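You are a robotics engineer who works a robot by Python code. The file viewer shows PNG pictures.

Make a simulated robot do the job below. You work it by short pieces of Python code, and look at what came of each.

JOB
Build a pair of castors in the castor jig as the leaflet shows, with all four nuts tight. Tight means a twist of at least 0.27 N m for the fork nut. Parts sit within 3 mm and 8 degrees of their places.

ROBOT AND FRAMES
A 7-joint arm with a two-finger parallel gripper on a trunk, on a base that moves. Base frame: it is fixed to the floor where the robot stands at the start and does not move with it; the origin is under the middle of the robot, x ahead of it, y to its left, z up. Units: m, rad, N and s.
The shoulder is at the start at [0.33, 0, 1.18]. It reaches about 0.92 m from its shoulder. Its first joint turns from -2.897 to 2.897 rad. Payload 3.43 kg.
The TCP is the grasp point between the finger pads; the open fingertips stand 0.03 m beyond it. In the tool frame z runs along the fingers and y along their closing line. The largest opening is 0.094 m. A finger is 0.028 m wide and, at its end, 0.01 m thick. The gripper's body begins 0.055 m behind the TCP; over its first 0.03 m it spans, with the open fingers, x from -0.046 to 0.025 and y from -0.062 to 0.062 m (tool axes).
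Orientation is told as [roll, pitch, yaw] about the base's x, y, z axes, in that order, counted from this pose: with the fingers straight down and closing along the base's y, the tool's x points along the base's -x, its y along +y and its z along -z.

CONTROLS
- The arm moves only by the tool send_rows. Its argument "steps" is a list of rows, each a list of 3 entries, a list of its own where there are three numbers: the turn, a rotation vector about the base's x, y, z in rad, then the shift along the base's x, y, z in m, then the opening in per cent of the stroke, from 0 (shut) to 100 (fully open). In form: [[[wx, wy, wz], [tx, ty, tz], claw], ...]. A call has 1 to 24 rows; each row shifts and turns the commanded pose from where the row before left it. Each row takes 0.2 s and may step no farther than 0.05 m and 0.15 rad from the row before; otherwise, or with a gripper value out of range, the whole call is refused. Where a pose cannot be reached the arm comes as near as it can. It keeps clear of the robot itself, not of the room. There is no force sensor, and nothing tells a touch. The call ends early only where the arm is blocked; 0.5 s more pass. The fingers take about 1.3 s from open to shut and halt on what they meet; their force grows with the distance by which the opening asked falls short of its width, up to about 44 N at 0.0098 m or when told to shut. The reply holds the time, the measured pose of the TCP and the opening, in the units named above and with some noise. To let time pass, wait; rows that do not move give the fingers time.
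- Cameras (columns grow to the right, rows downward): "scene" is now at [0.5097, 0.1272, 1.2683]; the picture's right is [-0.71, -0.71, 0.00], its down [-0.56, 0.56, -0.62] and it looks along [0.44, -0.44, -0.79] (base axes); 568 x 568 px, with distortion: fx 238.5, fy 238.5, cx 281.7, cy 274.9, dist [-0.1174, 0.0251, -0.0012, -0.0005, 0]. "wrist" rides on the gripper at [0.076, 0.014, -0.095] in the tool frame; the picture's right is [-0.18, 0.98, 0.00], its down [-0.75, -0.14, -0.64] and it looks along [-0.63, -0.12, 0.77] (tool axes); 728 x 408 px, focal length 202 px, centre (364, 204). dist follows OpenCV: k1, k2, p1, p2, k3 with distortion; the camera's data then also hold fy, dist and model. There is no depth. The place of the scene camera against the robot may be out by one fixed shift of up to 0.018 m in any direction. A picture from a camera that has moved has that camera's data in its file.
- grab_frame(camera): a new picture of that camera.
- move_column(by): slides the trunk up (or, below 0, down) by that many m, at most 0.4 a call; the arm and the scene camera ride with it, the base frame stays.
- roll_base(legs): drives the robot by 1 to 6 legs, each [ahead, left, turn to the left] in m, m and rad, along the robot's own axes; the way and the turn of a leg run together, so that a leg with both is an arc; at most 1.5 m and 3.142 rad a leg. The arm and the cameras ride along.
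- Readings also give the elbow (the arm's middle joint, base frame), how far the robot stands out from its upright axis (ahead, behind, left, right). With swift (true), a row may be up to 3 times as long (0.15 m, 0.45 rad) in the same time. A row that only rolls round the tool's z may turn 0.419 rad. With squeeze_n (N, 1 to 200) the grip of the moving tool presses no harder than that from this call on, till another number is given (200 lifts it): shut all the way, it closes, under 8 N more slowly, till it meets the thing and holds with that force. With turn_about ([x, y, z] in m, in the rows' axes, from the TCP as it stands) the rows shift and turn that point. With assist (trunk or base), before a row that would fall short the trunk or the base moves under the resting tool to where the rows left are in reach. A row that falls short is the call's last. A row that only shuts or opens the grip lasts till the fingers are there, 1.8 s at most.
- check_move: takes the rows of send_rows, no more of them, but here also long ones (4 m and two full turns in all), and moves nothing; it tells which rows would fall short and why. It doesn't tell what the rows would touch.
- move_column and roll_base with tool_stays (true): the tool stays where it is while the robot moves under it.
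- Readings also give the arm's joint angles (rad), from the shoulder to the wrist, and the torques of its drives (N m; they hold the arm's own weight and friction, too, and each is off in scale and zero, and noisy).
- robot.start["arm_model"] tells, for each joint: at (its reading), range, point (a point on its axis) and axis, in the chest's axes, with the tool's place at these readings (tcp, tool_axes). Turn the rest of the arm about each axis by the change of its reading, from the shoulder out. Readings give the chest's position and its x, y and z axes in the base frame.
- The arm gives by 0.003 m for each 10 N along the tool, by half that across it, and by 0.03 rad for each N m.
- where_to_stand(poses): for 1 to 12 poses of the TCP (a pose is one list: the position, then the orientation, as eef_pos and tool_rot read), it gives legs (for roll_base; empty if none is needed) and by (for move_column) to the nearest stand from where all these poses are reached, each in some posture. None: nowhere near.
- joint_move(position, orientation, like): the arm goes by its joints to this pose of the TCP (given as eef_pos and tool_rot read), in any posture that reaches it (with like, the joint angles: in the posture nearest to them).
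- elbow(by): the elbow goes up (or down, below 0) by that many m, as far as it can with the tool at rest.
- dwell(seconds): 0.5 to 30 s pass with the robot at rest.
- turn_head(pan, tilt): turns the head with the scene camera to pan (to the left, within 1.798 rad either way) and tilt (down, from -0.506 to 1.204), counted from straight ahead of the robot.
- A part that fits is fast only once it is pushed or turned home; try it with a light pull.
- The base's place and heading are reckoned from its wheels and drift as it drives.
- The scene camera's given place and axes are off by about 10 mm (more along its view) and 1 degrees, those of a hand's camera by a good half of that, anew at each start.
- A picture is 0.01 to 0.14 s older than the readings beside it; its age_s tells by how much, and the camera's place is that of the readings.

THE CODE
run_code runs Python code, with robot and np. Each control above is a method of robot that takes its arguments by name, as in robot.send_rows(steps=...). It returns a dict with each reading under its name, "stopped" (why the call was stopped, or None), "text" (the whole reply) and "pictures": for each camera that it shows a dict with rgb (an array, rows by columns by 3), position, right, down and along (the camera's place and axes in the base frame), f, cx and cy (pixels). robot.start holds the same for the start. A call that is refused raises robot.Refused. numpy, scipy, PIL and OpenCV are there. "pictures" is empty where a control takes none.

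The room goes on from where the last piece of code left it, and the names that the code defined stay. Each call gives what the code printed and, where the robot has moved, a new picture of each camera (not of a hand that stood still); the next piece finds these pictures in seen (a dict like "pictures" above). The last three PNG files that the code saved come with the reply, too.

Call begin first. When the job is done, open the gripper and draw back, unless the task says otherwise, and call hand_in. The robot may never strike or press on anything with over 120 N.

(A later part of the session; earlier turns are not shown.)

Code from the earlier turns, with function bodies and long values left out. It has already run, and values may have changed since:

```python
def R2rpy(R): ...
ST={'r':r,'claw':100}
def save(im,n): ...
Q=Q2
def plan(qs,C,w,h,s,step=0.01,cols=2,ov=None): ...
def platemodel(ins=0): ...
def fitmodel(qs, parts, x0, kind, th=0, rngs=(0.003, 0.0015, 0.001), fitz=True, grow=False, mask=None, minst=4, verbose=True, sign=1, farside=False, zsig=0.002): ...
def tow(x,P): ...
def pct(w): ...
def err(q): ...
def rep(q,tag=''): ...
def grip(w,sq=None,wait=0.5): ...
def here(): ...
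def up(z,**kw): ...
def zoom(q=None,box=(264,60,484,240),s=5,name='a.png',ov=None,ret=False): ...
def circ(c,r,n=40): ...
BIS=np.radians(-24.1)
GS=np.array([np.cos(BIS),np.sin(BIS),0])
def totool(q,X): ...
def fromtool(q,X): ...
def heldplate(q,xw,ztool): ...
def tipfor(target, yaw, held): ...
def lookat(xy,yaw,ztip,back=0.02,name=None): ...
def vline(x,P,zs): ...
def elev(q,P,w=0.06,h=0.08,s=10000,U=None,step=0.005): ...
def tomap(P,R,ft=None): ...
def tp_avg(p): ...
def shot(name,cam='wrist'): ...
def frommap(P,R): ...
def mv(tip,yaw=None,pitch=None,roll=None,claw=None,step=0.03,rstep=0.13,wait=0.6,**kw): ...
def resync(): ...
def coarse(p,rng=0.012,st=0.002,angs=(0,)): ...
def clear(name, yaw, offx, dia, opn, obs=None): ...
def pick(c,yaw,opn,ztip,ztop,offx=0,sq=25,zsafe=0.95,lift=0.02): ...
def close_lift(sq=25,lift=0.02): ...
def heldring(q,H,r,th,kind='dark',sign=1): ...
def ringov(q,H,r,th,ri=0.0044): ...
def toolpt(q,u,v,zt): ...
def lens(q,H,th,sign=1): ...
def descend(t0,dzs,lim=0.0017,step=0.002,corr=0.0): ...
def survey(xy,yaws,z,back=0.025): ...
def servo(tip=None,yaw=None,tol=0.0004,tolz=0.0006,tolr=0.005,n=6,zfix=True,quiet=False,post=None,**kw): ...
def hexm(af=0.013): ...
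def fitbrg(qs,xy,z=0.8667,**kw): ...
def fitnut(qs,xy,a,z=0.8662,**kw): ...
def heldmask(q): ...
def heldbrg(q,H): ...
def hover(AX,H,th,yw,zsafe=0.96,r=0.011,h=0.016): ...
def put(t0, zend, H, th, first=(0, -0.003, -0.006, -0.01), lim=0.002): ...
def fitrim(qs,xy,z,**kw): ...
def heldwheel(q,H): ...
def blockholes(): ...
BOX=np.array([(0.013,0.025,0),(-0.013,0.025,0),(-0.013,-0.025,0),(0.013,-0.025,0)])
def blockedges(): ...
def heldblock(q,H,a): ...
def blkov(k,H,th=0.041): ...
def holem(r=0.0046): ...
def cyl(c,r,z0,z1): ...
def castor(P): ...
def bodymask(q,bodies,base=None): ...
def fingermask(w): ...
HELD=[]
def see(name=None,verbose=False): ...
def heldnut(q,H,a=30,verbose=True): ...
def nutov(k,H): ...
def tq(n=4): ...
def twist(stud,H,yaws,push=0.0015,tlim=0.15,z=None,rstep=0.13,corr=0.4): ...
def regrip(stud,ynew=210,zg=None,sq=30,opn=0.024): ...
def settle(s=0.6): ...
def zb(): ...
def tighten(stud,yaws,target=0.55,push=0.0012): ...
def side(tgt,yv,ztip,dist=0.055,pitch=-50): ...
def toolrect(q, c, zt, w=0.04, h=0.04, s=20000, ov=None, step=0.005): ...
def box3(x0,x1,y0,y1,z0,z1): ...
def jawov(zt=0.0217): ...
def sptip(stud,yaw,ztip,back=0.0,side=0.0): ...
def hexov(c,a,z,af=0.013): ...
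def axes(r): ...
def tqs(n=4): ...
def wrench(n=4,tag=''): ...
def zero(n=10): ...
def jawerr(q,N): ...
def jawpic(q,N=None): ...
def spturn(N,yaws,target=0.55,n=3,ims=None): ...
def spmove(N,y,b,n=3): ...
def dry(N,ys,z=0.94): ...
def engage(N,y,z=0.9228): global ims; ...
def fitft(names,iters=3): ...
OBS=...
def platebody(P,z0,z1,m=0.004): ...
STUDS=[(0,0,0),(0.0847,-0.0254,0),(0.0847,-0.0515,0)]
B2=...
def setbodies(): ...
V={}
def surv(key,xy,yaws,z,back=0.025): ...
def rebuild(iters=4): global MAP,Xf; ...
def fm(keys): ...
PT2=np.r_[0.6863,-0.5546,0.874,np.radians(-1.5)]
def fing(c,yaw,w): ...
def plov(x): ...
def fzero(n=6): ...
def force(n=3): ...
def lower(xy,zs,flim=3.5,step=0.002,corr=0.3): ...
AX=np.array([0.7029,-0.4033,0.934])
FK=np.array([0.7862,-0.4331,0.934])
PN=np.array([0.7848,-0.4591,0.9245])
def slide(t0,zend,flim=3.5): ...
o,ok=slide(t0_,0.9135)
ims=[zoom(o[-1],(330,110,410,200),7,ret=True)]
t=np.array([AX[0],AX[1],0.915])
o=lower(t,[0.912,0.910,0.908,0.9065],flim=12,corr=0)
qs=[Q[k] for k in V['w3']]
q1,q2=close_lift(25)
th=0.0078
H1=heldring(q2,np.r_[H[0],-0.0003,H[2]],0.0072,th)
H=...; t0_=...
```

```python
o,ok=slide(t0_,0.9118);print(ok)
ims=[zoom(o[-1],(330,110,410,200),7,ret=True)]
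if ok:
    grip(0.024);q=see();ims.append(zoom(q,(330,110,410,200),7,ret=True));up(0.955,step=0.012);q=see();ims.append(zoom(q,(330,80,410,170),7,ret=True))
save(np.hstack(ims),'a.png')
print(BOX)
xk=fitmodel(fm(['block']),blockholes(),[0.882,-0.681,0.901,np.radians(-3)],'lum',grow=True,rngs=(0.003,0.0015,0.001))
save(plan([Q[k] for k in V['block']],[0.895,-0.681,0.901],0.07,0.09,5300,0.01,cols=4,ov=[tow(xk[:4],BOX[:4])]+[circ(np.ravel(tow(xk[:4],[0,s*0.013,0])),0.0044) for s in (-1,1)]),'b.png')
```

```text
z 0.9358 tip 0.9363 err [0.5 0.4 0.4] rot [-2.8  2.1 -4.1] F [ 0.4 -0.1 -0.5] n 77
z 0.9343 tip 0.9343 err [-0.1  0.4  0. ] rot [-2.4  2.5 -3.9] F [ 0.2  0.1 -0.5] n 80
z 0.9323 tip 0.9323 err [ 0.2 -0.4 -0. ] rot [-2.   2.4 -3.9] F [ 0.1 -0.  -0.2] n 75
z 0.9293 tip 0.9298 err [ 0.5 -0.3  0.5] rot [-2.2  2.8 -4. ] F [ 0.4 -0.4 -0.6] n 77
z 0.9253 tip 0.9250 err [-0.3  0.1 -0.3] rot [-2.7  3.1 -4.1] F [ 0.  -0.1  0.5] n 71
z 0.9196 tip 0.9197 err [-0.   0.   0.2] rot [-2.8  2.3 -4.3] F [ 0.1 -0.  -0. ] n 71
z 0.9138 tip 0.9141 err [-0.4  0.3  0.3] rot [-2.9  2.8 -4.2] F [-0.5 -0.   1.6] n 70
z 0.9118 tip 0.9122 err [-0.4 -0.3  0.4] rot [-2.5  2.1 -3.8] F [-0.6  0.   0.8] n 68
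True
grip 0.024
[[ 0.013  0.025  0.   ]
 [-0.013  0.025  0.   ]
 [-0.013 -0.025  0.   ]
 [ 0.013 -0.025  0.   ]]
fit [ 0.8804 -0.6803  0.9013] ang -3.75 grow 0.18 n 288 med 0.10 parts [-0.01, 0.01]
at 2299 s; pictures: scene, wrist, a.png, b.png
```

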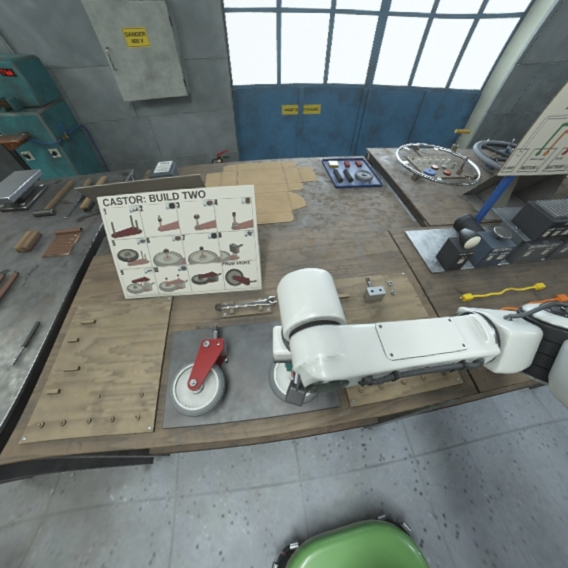

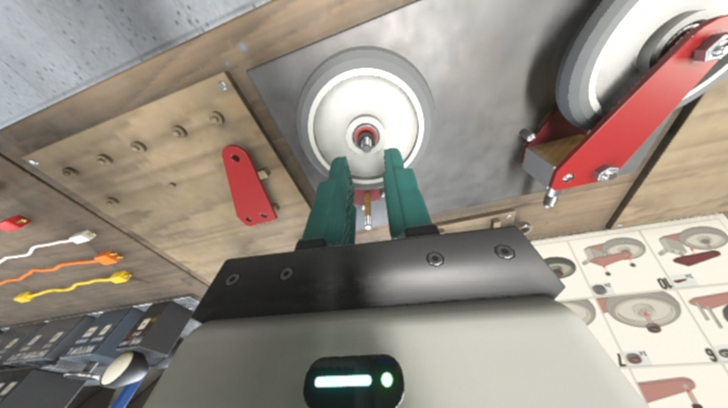

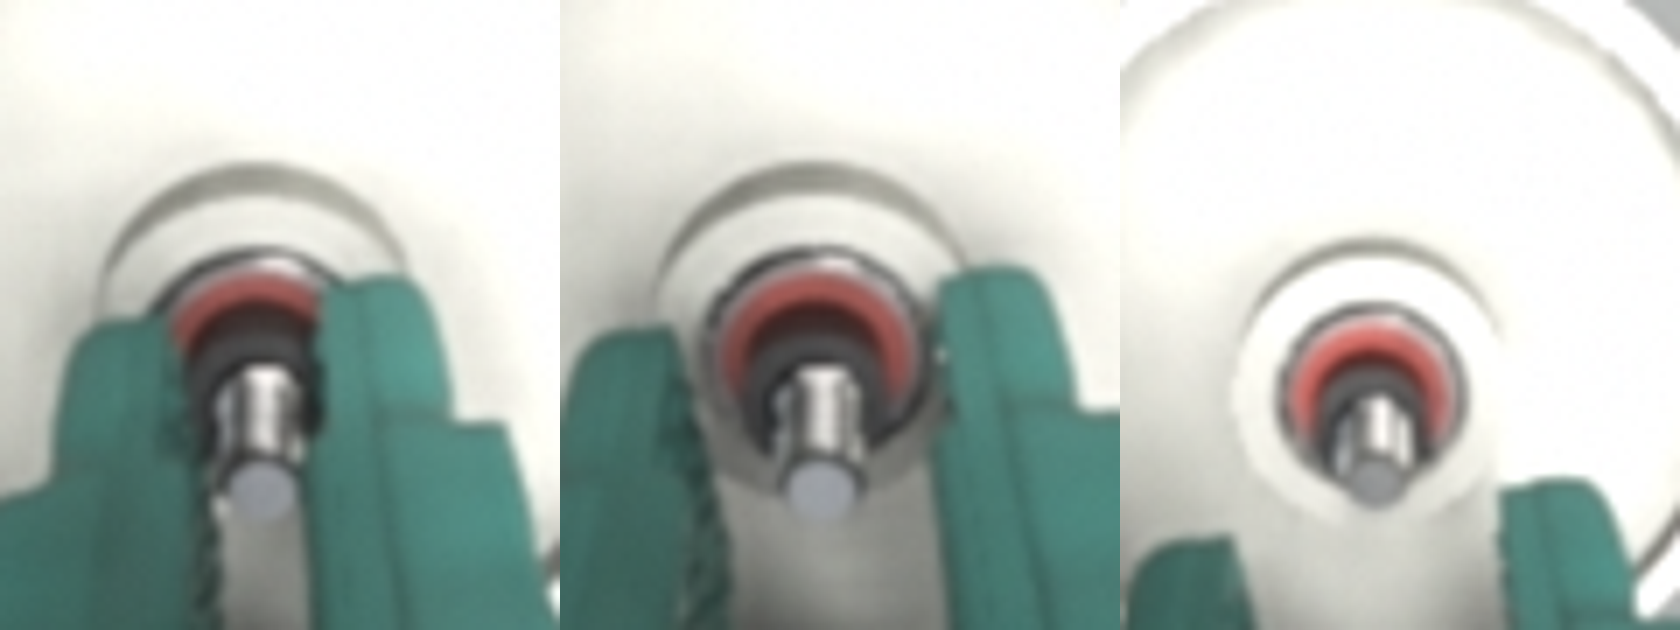

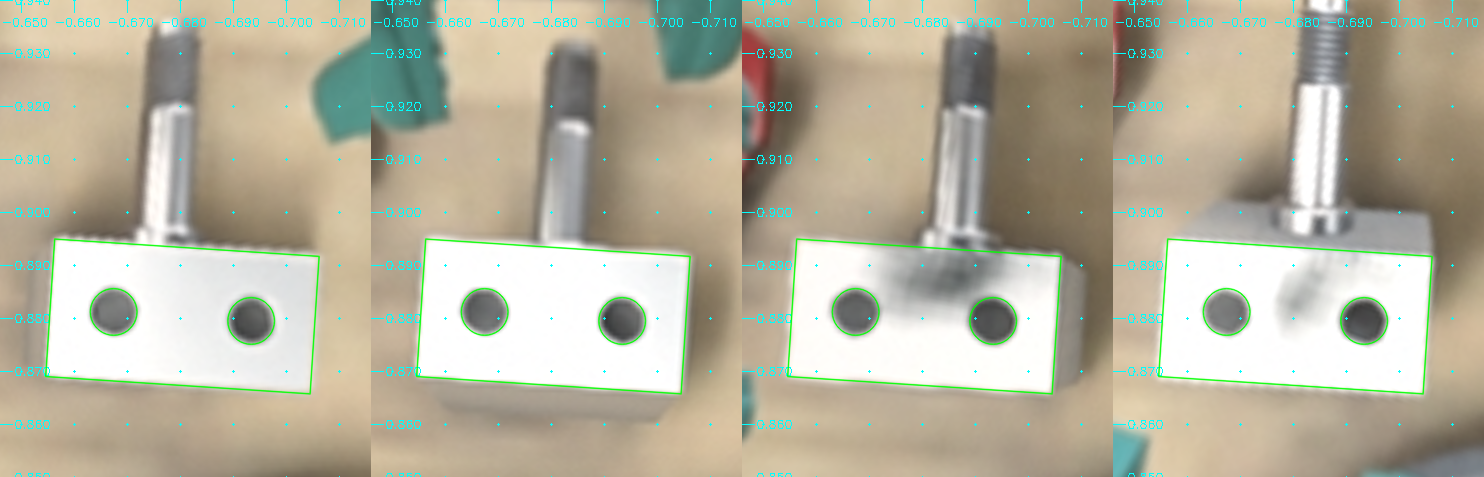

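```python
del OBS['sp1']
grip(0.064)
V['fk']=[q['name'] for q in survey((0.7855,-0.446),[-10,60,120,175],0.955,back=0.05)]
qs=[Q[k] for k in V['fk']]
save(np.vstack([plan(qs,c,0.02,0.02,17000,0.005,cols=4,ov=[circ(c,0.003)]) for c in (FK,PN)]),'b.png')
yk=np.degrees(xk[3]);mv([xk[0],xk[1],0.96],yk,wait=0)
q0=pick(xk[:2],yk,0.064,0.885,0.9013)
q1,q2=close_lift(38,0.02)
H=totool(q1,[*xk[:2],0.9012])[0];print(H)
H1,a1=heldblock(q1,H,0);H2,a2=heldblock(q2,H,0);print(H1,a1,H2,a2)
def blov(q,H,a):
    x=np.r_[fromtool(q,H)[0],R2rpy(q['R'])[2]+np.radians(a)];return [tow(x,BOX[:4])]+[circ(np.ravel(tow(x,[0,s*0.013,0])),0.0044) for s in (-1,1)]
save(np.hstack([zoom(k,(290,110,450,240),5,ov=blov(k,H2,a2),ret=True) for k in (q1,q2)]),'a.png')
```

```text
grip 0.0639
 n935 n 117 tip [ 0.8354 -0.4554  0.9556] err [ 0.66 -0.74  0.61] rot [ 1.8  1.2 -3.9] sd [0.1  0.15 0.1 ] w 0.0639
 n936 n 165 tip [ 0.8105 -0.402   0.9546] err [ 0.01  0.75 -0.36] rot [ 4.4  0.8 -0.8] sd [0.1  0.13 0.1 ] w 0.0639
 n937 n 28 tip [ 0.76   -0.4027  0.9551] err [-0.47  0.03  0.11] rot [ 0.9  0.3 -5.9] sd [0.15 0.23 0.2 ] w 0.0639
 n938 n 71 tip [ 0.7359 -0.4423  0.9549] err [ 0.23 -0.63 -0.1 ] rot [ 0.9  0.8 -3.9] sd [0.12 0.19 0.1 ] w 0.0639
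servo1 n940 n 146 tip [ 0.8809 -0.6803  0.9213] err [0.47 0.02 0.04] rot [ 1.6 -0.1 -3.6] sd [0.07 0.12 0.09] w 0.0639
servo0 n941 n 131 tip [ 0.8802 -0.6802  0.9055] err [-0.17  0.13  0.18] rot [ 1.3 -0.2 -3.8] sd [0.07 0.13 0.1 ] w 0.0639
servo0 n942 n 95 tip [ 0.881  -0.6802  0.8849] err [ 0.64  0.16 -0.14] rot [ 1.6 -0.5 -3.5] sd [0.07 0.14 0.1 ] w 0.0639
grip 0.0496
shut n943 n 99 tip [ 0.8813 -0.6803  0.8845] err [ 0.95 -0.01 -0.51] rot [ 1.5  0.4 -3.6] sd [0.07 0.13 0.09] w 0.0496
lifted n944 n 131 tip [ 0.8804 -0.6805  0.9051] err [-0.02 -0.19  0.12] rot [ 1.2  0.5 -3.7] sd [0.07 0.13 0.1 ] w 0.0496
[ 0.001  -0.      0.0133]
fit [ 0.8809 -0.6806  0.9012] ang -4.06 grow 0.00 n 72 med 0.19 parts [0.18, 0.2]
fit [ 0.88   -0.6808  0.9218] ang -4.00 grow 0.00 n 72 med 0.12 parts [0.11, 0.15]
[ 0.0004 -0.0003  0.0133] -0.10037877274573091 [ 0.0004 -0.0003  0.0133] -0.0324956552756306
at 2329 s; pictures: scene, wrist, b.png, a.png
```

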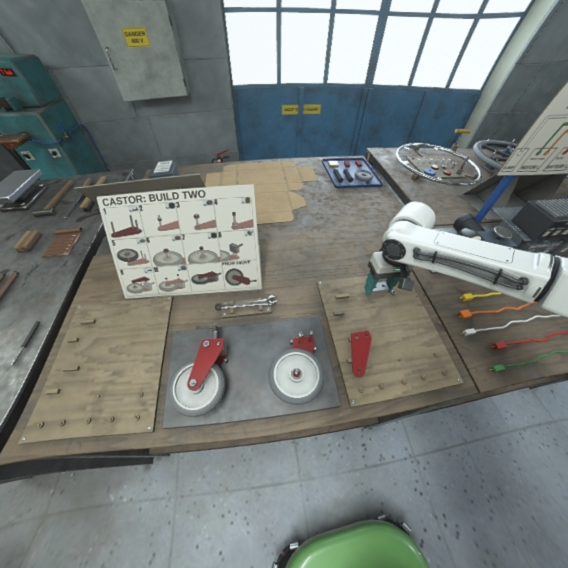

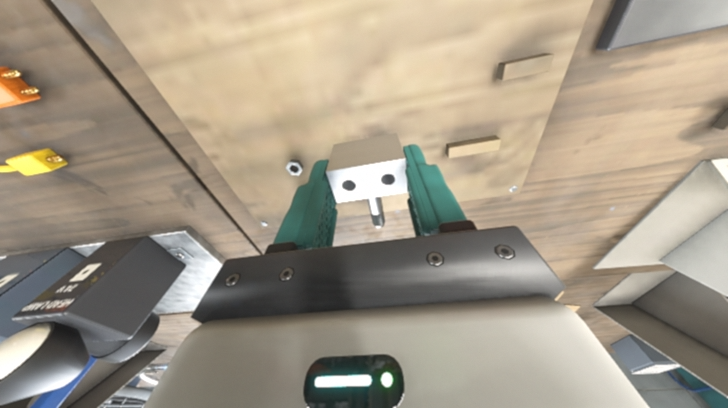

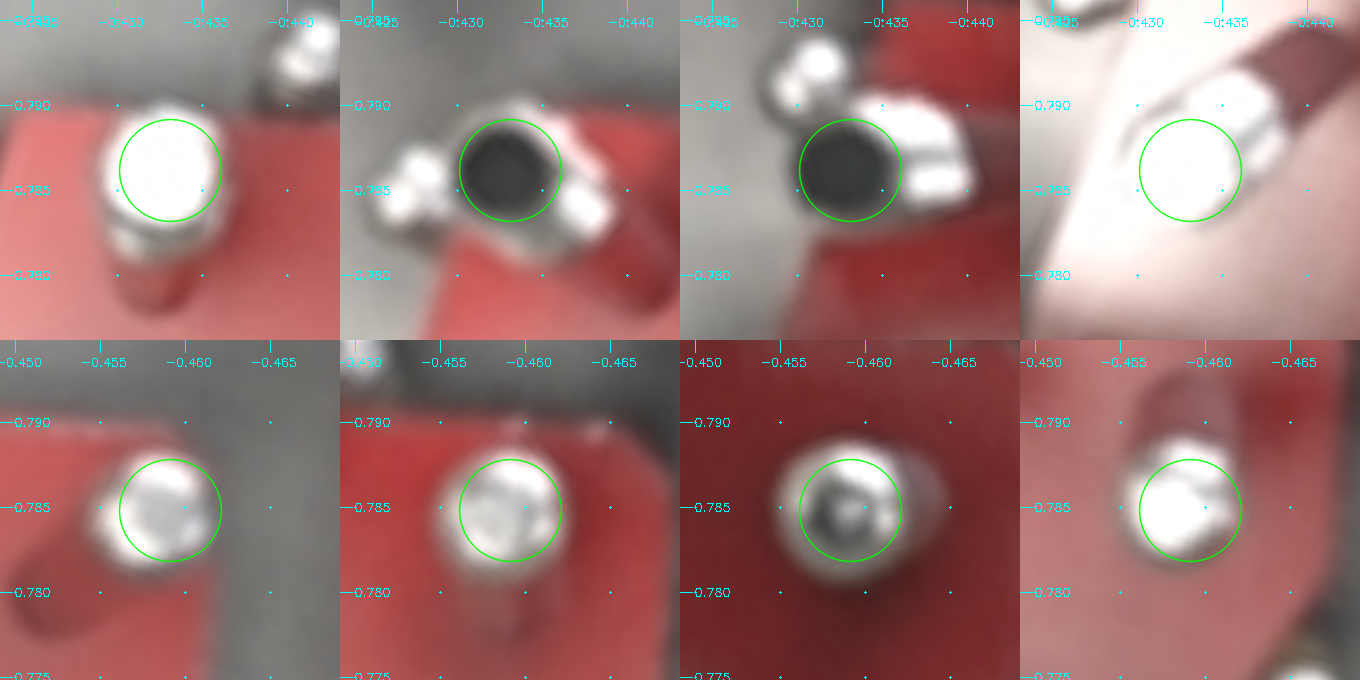

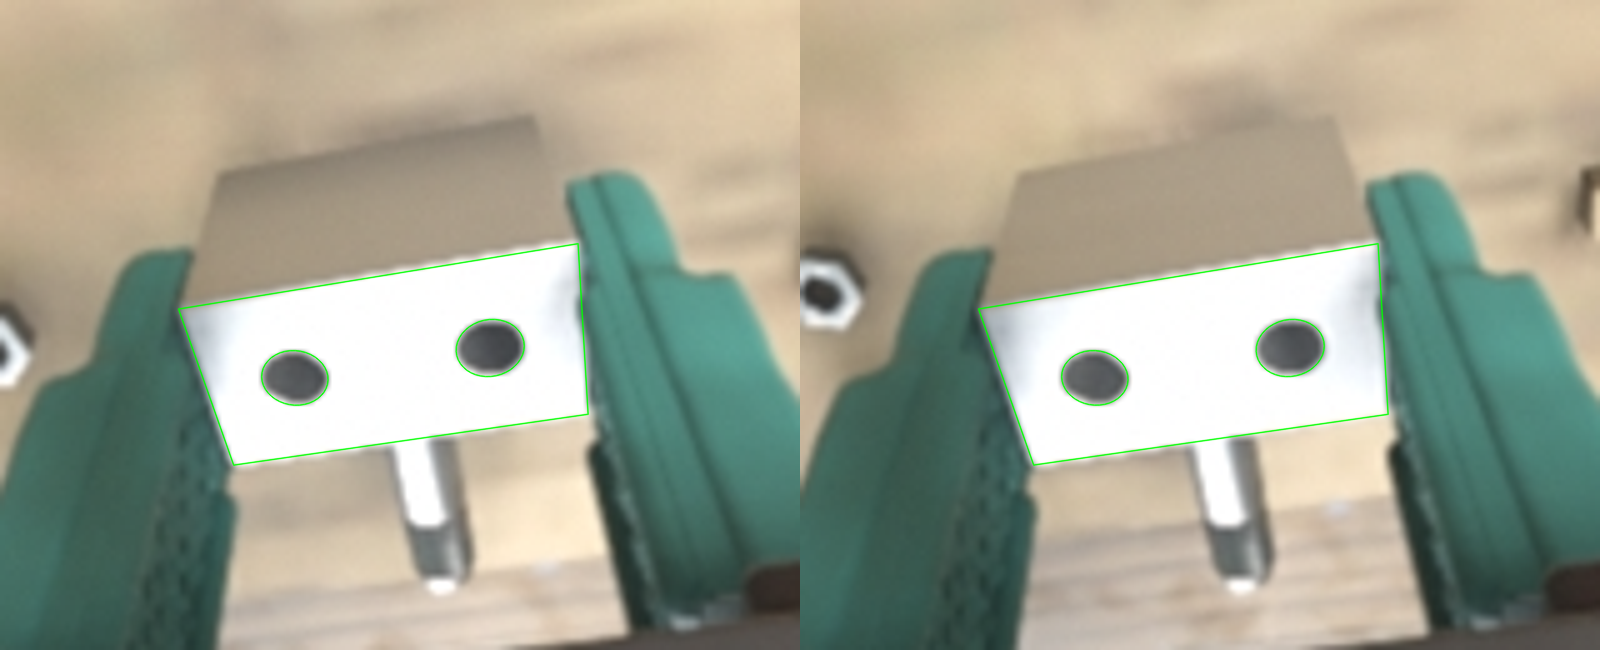

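```python
FK[:2]=(0.7861,-0.4326);PN[:2]=(0.7848,-0.4587);MID=(FK+PN)/2;MID[2]=0.934
H=np.array([0.0006,-0.0003,0.0133]);th=0.0412;yk=-2.8+0.05
xh=np.r_[fromtool(q2,H)[0],R2rpy(q2['R'])[2]]
HELD[:]=[totool(q2,tow(xh,box3(-0.015,0.015,-0.027,0.027,-0.042,0))),totool(q2,tow(xh,box3(0.013,0.066,-0.008,0.008,-0.028,-0.012)))]
del B2['block'];setbodies()
up(0.985,step=0.015,wait=0)
t0_=tipfor(MID+[0,0,th],yk,H);print(t0_)
mv([t0_[0],t0_[1],0.985],yk,step=0.02)
qa=servo(t0_+[0,0,0.014],yk,n=4,step=0.008,tolr=0.004)
qb=servo(t0_+[0,0,0.003],yk,step=0.004,tolr=0.004)
print(heldblock(qb,H,0))
save(np.hstack([zoom(k,(290,100,450,230),5,ov=blov(k,H,0)+blov(k,H+[0,0,th],0)+[circ(FK,0.003),circ(PN,0.003),circ(FK-[0,0,0.03],0.004),circ(PN-[0,0,0.03],0.004)],ret=True) for k in (qa,qb)]),'a.png')
```

```text
[ 0.7861 -0.4454  0.9585]
servo3 n948 n 90 tip [ 0.7861 -0.4449  0.9721] err [-0.01  0.5  -0.37] rot [ 6.9 -1.8 -4.3] sd [0.12 0.17 0.1 ] w 0.0496
servo5 n954 n 84 tip [ 0.7864 -0.4441  0.9617] err [0.33 1.3  0.15] rot [-2.6  1.4 -4.4] sd [0.12 0.17 0.11] w 0.0496
fit [ 0.786  -0.4444  0.9784] ang -2.88 grow 0.00 n 72 med 0.15 parts [0.15, 0.19]
(array([ 0.0004, -0.0004,  0.0133]), np.float64(0.12334751385083044))
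at 2346 s; pictures: scene, wrist, a.png
```

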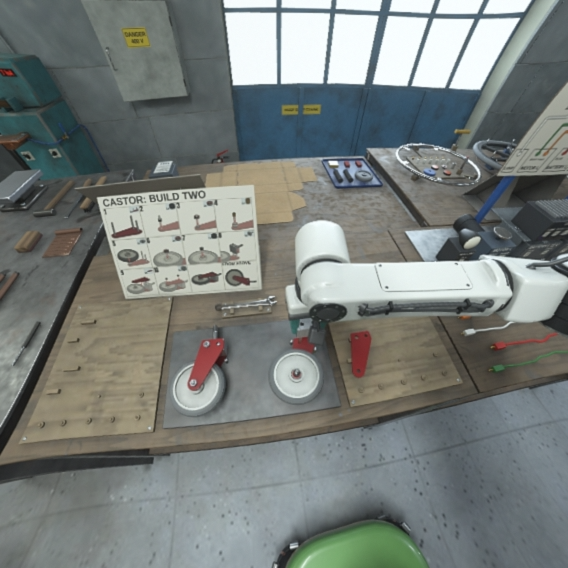

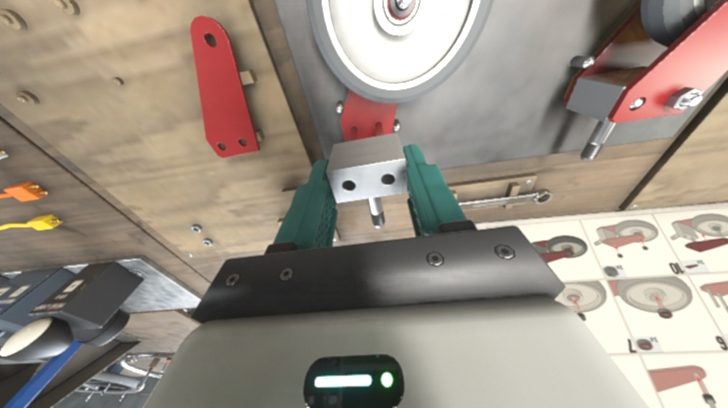

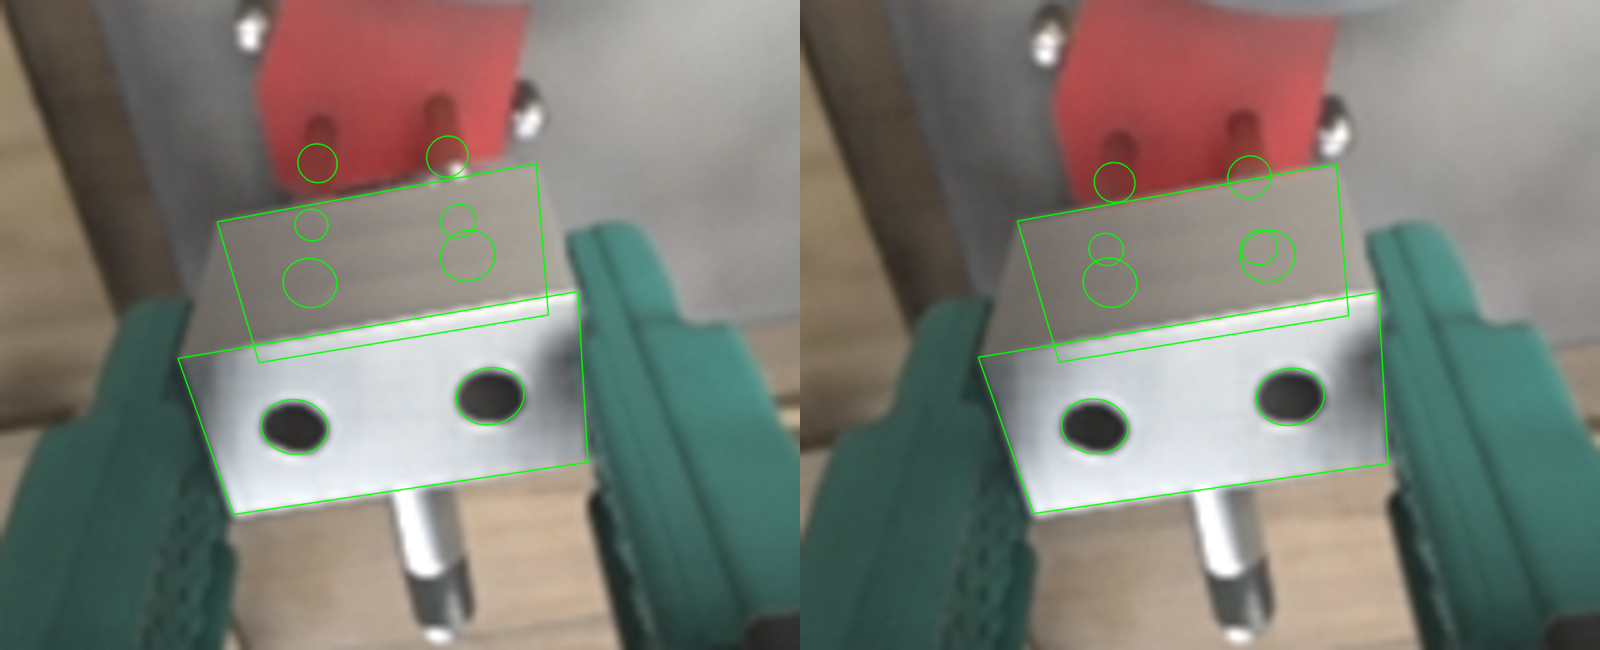

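```python
q=servo(t0_+[0,0,0.002],yk,step=0.003,tolr=0.008,tol=0.00035,n=8);e,w=err(q)
if np.hypot(*e[:2])<0.0006:
    fzero(5);zs=[0.959,0.9575,0.956,0.954,0.951,0.949,0.9475,0.946,0.944,0.940]
    o=lower(t0_,zs,corr=0.4)
    if len(o)==len(zs) and err(o[-1])[0][2]<0.002:
        o=lower(t0_,[0.933,0.926,0.919,0.912,0.906,0.903,0.9015,0.9005,0.8995],step=0.003,corr=0.4,flim=5)
q=ST['q'];print(heldblock(q,H,0))
save(zoom(q,(290,100,450,230),6,ov=blov(q,H,0)+[circ(FK,0.003),circ(PN,0.003)],ret=True),'a.png')
```

```text
servo7 n962 n 93 tip [ 0.786  -0.4458  0.9609] err [-0.08 -0.46  0.36] rot [-2.5  2.  -4.5] sd [0.11 0.16 0.1 ] w 0.0496
z 0.9590 tip 0.9589 err [ 0.  -0.4 -0.1] rot [-2.5  1.6 -4.4] F [ 0.6 -0.  -1.4] n 87
z 0.9575 tip 0.9571 err [-0.5 -0.1 -0.4] rot [-1.8  1.9 -4.3] F [-0.4 -0.2 -0.3] n 87
z 0.9560 tip 0.9561 err [-0.3 -0.1  0.1] rot [-2.   1.8 -4.2] F [ 0.3  0.  -0.9] n 87
z 0.9540 tip 0.9537 err [ 0.2 -0.1 -0.3] rot [-2.5  2.4 -4.5] F [-0.   0.1 -0.1] n 87
z 0.9510 tip 0.9503 err [-0.2  0.5 -0.7] rot [-2.7  1.7 -4.5] F [ 0.5  0.1 -1.9] n 83
z 0.9490 tip 0.9492 err [-0.5  0.5  0.2] rot [-2.4  0.9 -4.8] F [-0.8 -0.3 -0.7] n 84
z 0.9475 tip 0.9477 err [-0.3 -0.4  0.2] rot [-2.2  2.  -4.7] F [-0.1 -0.5 -2.2] n 82
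z 0.9460 tip 0.9454 err [ 0.2  0.6 -0.6] rot [-2.4  1.9 -4.3] F [ 0.3  0.  -1.6] n 81
z 0.9440 tip 0.9430 err [-0.4  0.7 -1. ] rot [-3.   1.6 -4.5] F [ 0.3  0.1 -1.6] n 81
z 0.9400 tip 0.9395 err [-0.1 -0.4 -0.5] rot [-1.9  2.3 -4.2] F [-0.4  0.   0.4] n 80
z 0.9330 tip 0.9329 err [ 0.5 -0.3 -0.1] rot [-1.6  2.3 -4.3] F [-0.  -0.4 -0.4] n 77
z 0.9260 tip 0.9262 err [ 0.9 -0.3  0.2] rot [-2.1  2.  -4.5] F [ 0.2  0.1 -1. ] n 73
z 0.9190 tip 0.9192 err [0.1 0.1 0.2] rot [-2.5  2.6 -4.2] F [-0.3  0.2 -0.1] n 68
z 0.9120 tip 0.9125 err [-0.5 -0.2  0.5] rot [-2.1  1.7 -4.2] F [-0.3  0.4 -0.3] n 64
z 0.9060 tip 0.9060 err [-0.3 -0.5  0. ] rot [-1.9  1.8 -4.2] F [ 0.   0.2 -0.9] n 60
z 0.9030 tip 0.9028 err [-0.3 -0.5 -0.2] rot [-1.9  2.8 -4. ] F [-0.3  0.   0.2] n 58
z 0.9015 tip 0.9016 err [0.2 0.3 0.1] rot [-2.3  1.1 -4.5] F [-0.1  0.7 -1.7] n 54
z 0.9005 tip 0.9014 err [0.3 0.4 0.9] rot [-0.7  0.6 -3.7] F [ 0.3  0.4 -3.7] n 54
z 0.8995 tip 0.9014 err [0.3 0.3 1.9] rot [ 1.7 -0.1 -3.2] F [-0.  -0.9 -5.2] n 54
CONTACT
fit [ 0.7857 -0.4455  0.9181] ang -1.30 grow -0.00 n 63 med 0.11 parts [-0.09, -0.09]
(array([ 0.0007, -0.0004,  0.0133]), np.float64(1.6324817868034527))
at 2389 s; pictures: scene, wrist, a.png
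```

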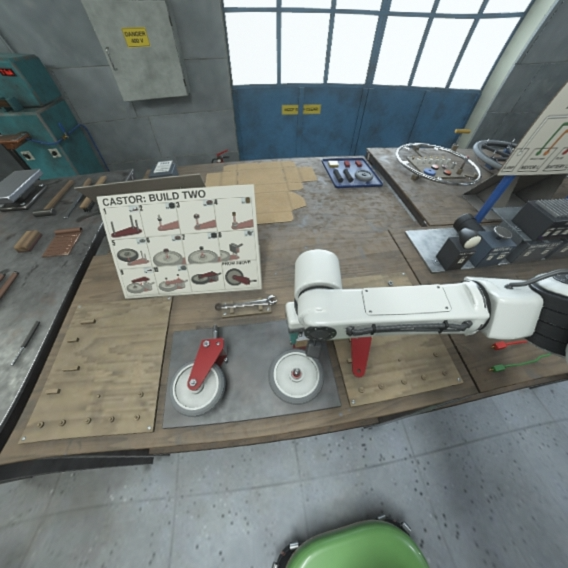

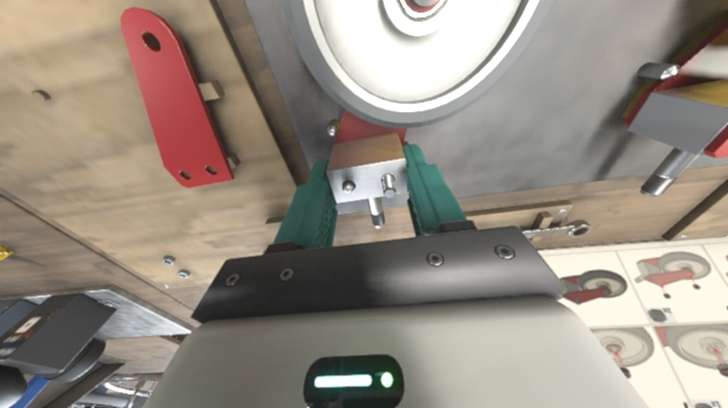

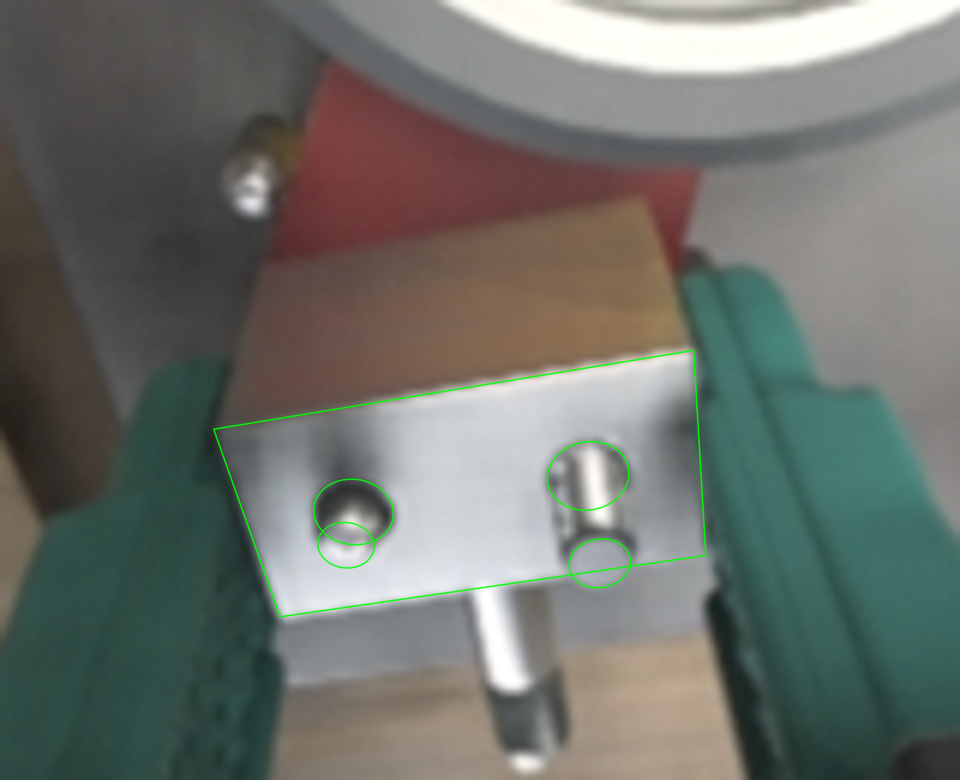

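```python
mv([t0_[0],t0_[1],0.901],step=0.001);grip(0.064);HELD[:]=[]
B2['nest']+=[tow(np.r_[MID[:2],0.918,np.radians(-2.8)],box3(-0.015,0.015,-0.027,0.027,-0.042,0)),tow(np.r_[MID[:2],0.918,np.radians(-2.8)],box3(0.013,0.066,-0.008,0.008,-0.028,-0.012))];setbodies()
up(0.957,step=0.01,wait=0)
V['fk2']=[q['name'] for q in survey((0.765,-0.435),[-10,50,110,170],0.957,back=0.02)]
qs=[Q[k] for k in V['fk2']]
save(np.vstack([plan(qs,c,0.02,0.016,17000,0.005,cols=4,ov=[circ(c,0.003)]) for c in (AX,FK,PN)]),'b.png')
yb=np.degrees(PT2[3]+BIS);gb=np.ravel(tow(PT2,0.047*GS))
mv([gb[0],gb[1],0.957],yb,claw=pct(0.064),wait=0)
q=servo([gb[0],gb[1],0.90],yb,n=4,step=0.012,tolr=0.006)
q=servo([gb[0],gb[1],0.879],yb,n=4,step=0.006,tolr=0.007)
save(plan([q],[0.73,-0.575,0.872],0.10,0.14,6000,0.01,cols=1,ov=fing(q['tip'],yb,0.064)+fing(q['tip'],yb,0.046)+[tow(PT2,np.vstack([p for p,n in platemodel()]))]),'a.png')
```

```text
grip 0.0641
 n982 n 98 tip [ 0.7858 -0.439   0.9565] err [ 1.1  -0.49 -0.52] rot [0.9 2.  0.6] sd [0.12 0.16 0.09] w 0.0641
 n983 n 89 tip [ 0.7773 -0.4191  0.9568] err [-0.6   0.57 -0.17] rot [ 1.7 -5.6 -2.8] sd [0.12 0.15 0.12] w 0.0641
 n984 n 79 tip [ 0.7569 -0.4166  0.9566] err [-1.28 -0.4  -0.45] rot [ 5.2 -2.1 -2.3] sd [0.12 0.18 0.19] w 0.0641
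 n985 n 69 tip [ 0.7439 -0.4317  0.9567] err [-1.42 -0.2  -0.34] rot [ 2.2  2.  -2.2] sd [0.13 0.19 0.1 ] w 0.0641
servo3 n989 n 50 tip [ 0.7292 -0.5746  0.9002] err [0.48 0.35 0.15] rot [ 2.6  0.4 -3.8] sd [0.1  0.22 0.14] w 0.0641
servo2 n992 n 40 tip [ 0.7285 -0.5752  0.8792] err [-0.19 -0.32  0.17] rot [ 2.2  0.8 -4.3] sd [0.09 0.29 0.27] w 0.0641
at 2419 s; pictures: scene, wrist, b.png, a.png
```

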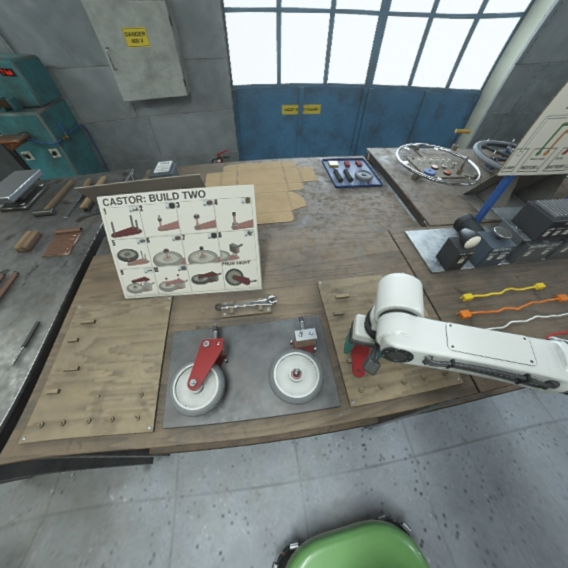

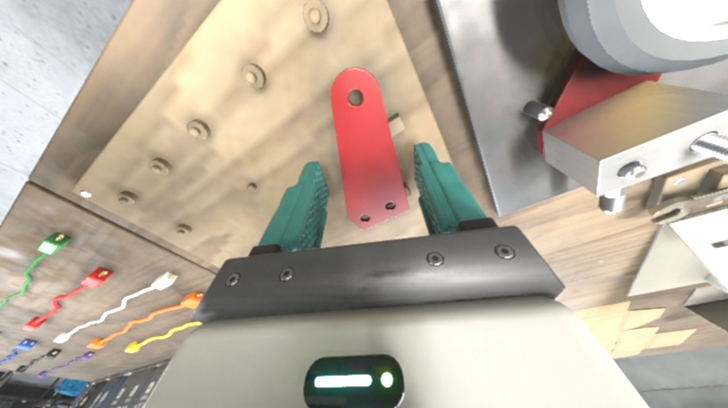

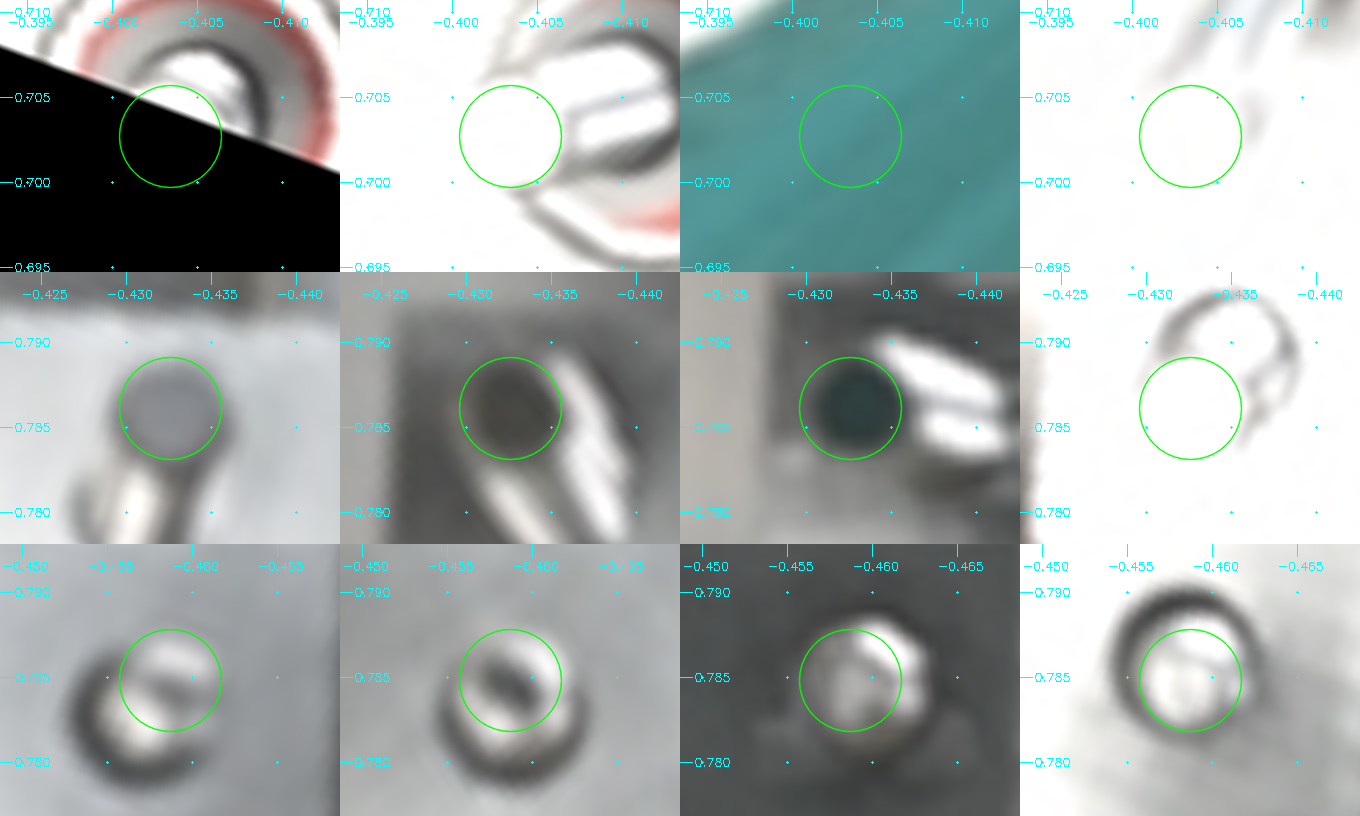

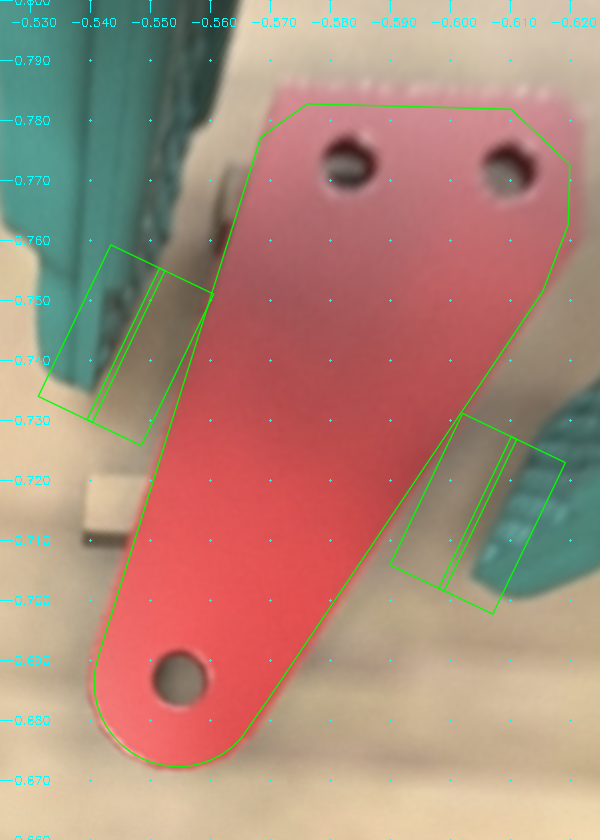

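```python
mv([gb[0],gb[1],0.868],step=0.004)
q0=servo([gb[0],gb[1],0.8665],n=3,step=0.003,tol=0.0006,tolr=0.008)
grip(0.052,sq=35)
q1,q2=close_lift(sq=35,lift=0.02)
def heldtop(q,x):
    xa=heldplate(q,x,None);xh=fitmodel([heldmask(q)],holem(0.0044),xa[:4],'red',fitz=False,rngs=(0.0015,0.001),minst=2)
    for z in (xa,xh): print('   tool',totool(q,z[:3])[0],'%.2f'%np.degrees(z[3]-R2rpy(q['R'])[2]))
    return xa,xh
x1,x1h=heldtop(q1,PT2);x2,x2h=heldtop(q2,x1[:4]+np.r_[q2['tcp']-q1['tcp'],0])
def tpov(x): return [tow(x[:4],np.vstack([p for p,n in platemodel()]))]+[circ(s,0.0044) for s in tow(x[:4],STUDS)]
save(np.hstack([zoom(q,(300,50,430,250),5,ov=tpov(x),ret=True) for q,x in ((q1,x1),(q2,x2h))]),'a.png')
```

```text
servo1 n994 n 36 tip [ 0.7285 -0.5751  0.8665] err [-0.16 -0.23  0.02] rot [ 2.3  1.  -3.2] sd [0.09 0.32 0.27] w 0.0641
grip 0.0519
grip 0.0451
shut n995 n 39 tip [ 0.7287 -0.5747  0.867 ] err [-0.01  0.16  0.52] rot [ 2.5 -8.1 -3.5] sd [0.09 0.31 0.27] w 0.0451
lifted n996 n 43 tip [ 0.7288 -0.5744  0.8863] err [ 0.07  0.49 -0.2 ] rot [ 1.6 -6.9 -2.7] sd [0.1  0.25 0.15] w 0.0451
fit [ 0.6855 -0.5541  0.874 ] ang -1.61 grow 0.00 n 62 med 0.21 parts [0.2, -0.04, 0.27, None, None]
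fit [ 0.6855 -0.5541  0.874 ] ang -2.12 grow 0.00 n 95 med 0.19 parts [0.08, 0.04, 0.06]
   tool [ 0.0479 -0.0001  0.0227] 24.20
   tool [ 0.0479 -0.0001  0.0227] 23.68
fit [ 0.6855 -0.5538  0.8933] ang -1.52 grow 0.00 n 67 med 0.16 parts [0.13, -0.04, 0.16, None, None]
fit [ 0.6856 -0.5538  0.8933] ang -1.88 grow 0.00 n 94 med 0.20 parts [0.09, 0.34, 0.04]
   tool [ 0.0478 -0.0002  0.0228] 24.24
   tool [ 0.0478 -0.0002  0.0228] 23.88
at 2427 s; pictures: scene, wrist, a.png
```

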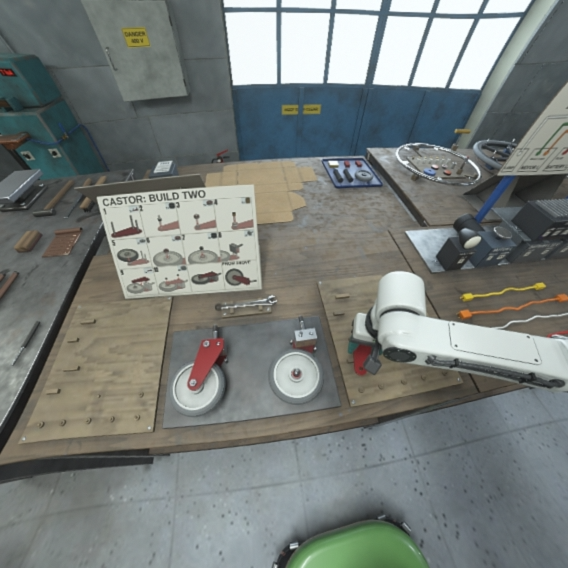

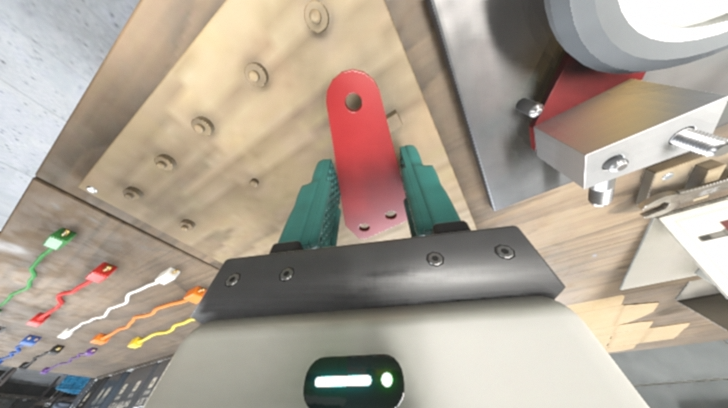

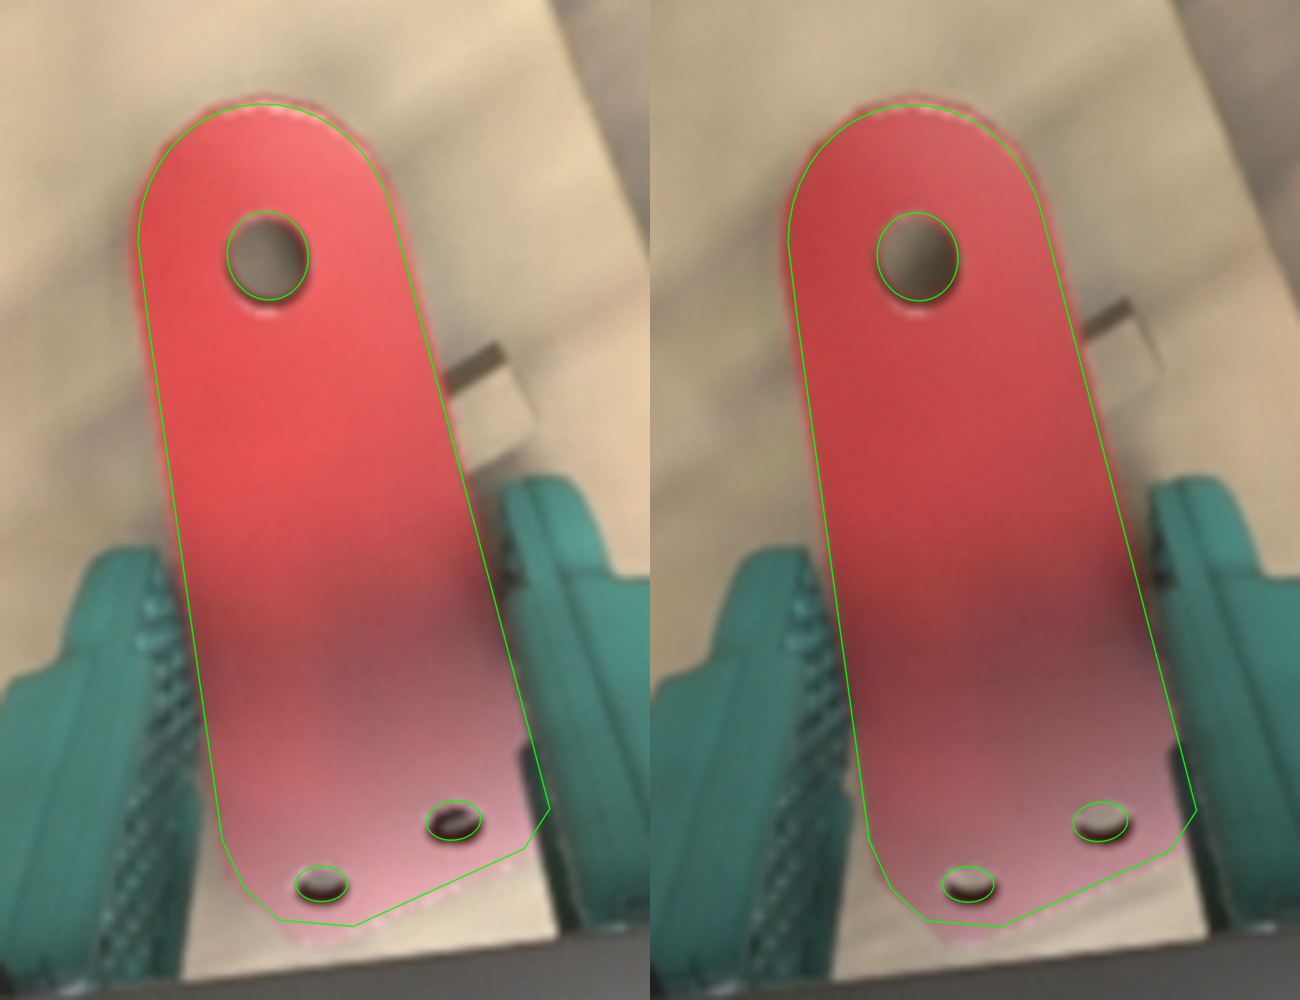

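```python
HP=np.array([0.0474,-0.0001,0.0227]);AP=24.1;yn=-2.65-AP
HELD[:]=[totool(q2,platebody(x2[:4],x2[2]-0.004,x2[2],0.002))]
del B2['top'];B2['rests2']=[box3(0.71,0.724,-0.59,-0.537,0.86,0.871),box3(0.762,0.777,-0.61,-0.56,0.86,0.871)];setbodies()
up(0.96,step=0.015,wait=0)
tn=tipfor(AX+[0,0,0.004],yn,HP);print(tn)
mv([tn[0],tn[1],0.96],yn,step=0.02)
qa=servo(tn+[0,0,0.012],yn,n=4,step=0.008,tolr=0.006)
qb=servo(tn+[0,0,0.003],yn,step=0.004,tolr=0.008,tol=0.00035,n=8)
def hx(q): return np.r_[fromtool(q,HP)[0],R2rpy(q['R'])[2]+np.radians(AP)]
heldtop(qb,hx(qb))
save(np.hstack([zoom(q,(300,50,430,250),5,ov=tpov(hx(q))+[circ(c,0.003) for c in (AX,FK,PN)],ret=True) for q in (qa,qb)]),'a.png')
```

```text
[ 0.7451 -0.4246  0.9307]
servo3 n1000 n 84 tip [ 0.7448 -0.4239  0.9427] err [-0.31  0.73 -0.02] rot [ 0.9 -4.  -1.8] sd [0.12 0.15 0.11] w 0.0451
servo7 n1008 n 84 tip [ 0.7453 -0.425   0.934 ] err [ 0.26 -0.4   0.34] rot [ 1.2 -4.5 -1.8] sd [0.12 0.15 0.11] w 0.0451
fit [ 0.7027 -0.4038  0.9412] ang -2.51 grow 0.00 n 58 med 0.15 parts [0.15, 0.01, 0.16, None, None]
fit [ 0.7027 -0.4036  0.9412] ang -3.20 grow 0.00 n 85 med 0.15 parts [0.1, 0.26, -0.07]
   tool [ 0.0476 -0.0003  0.0227] 24.34
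   tool [ 0.0477 -0.0001  0.0227] 23.65
at 2445 s; pictures: scene, wrist, a.png
```

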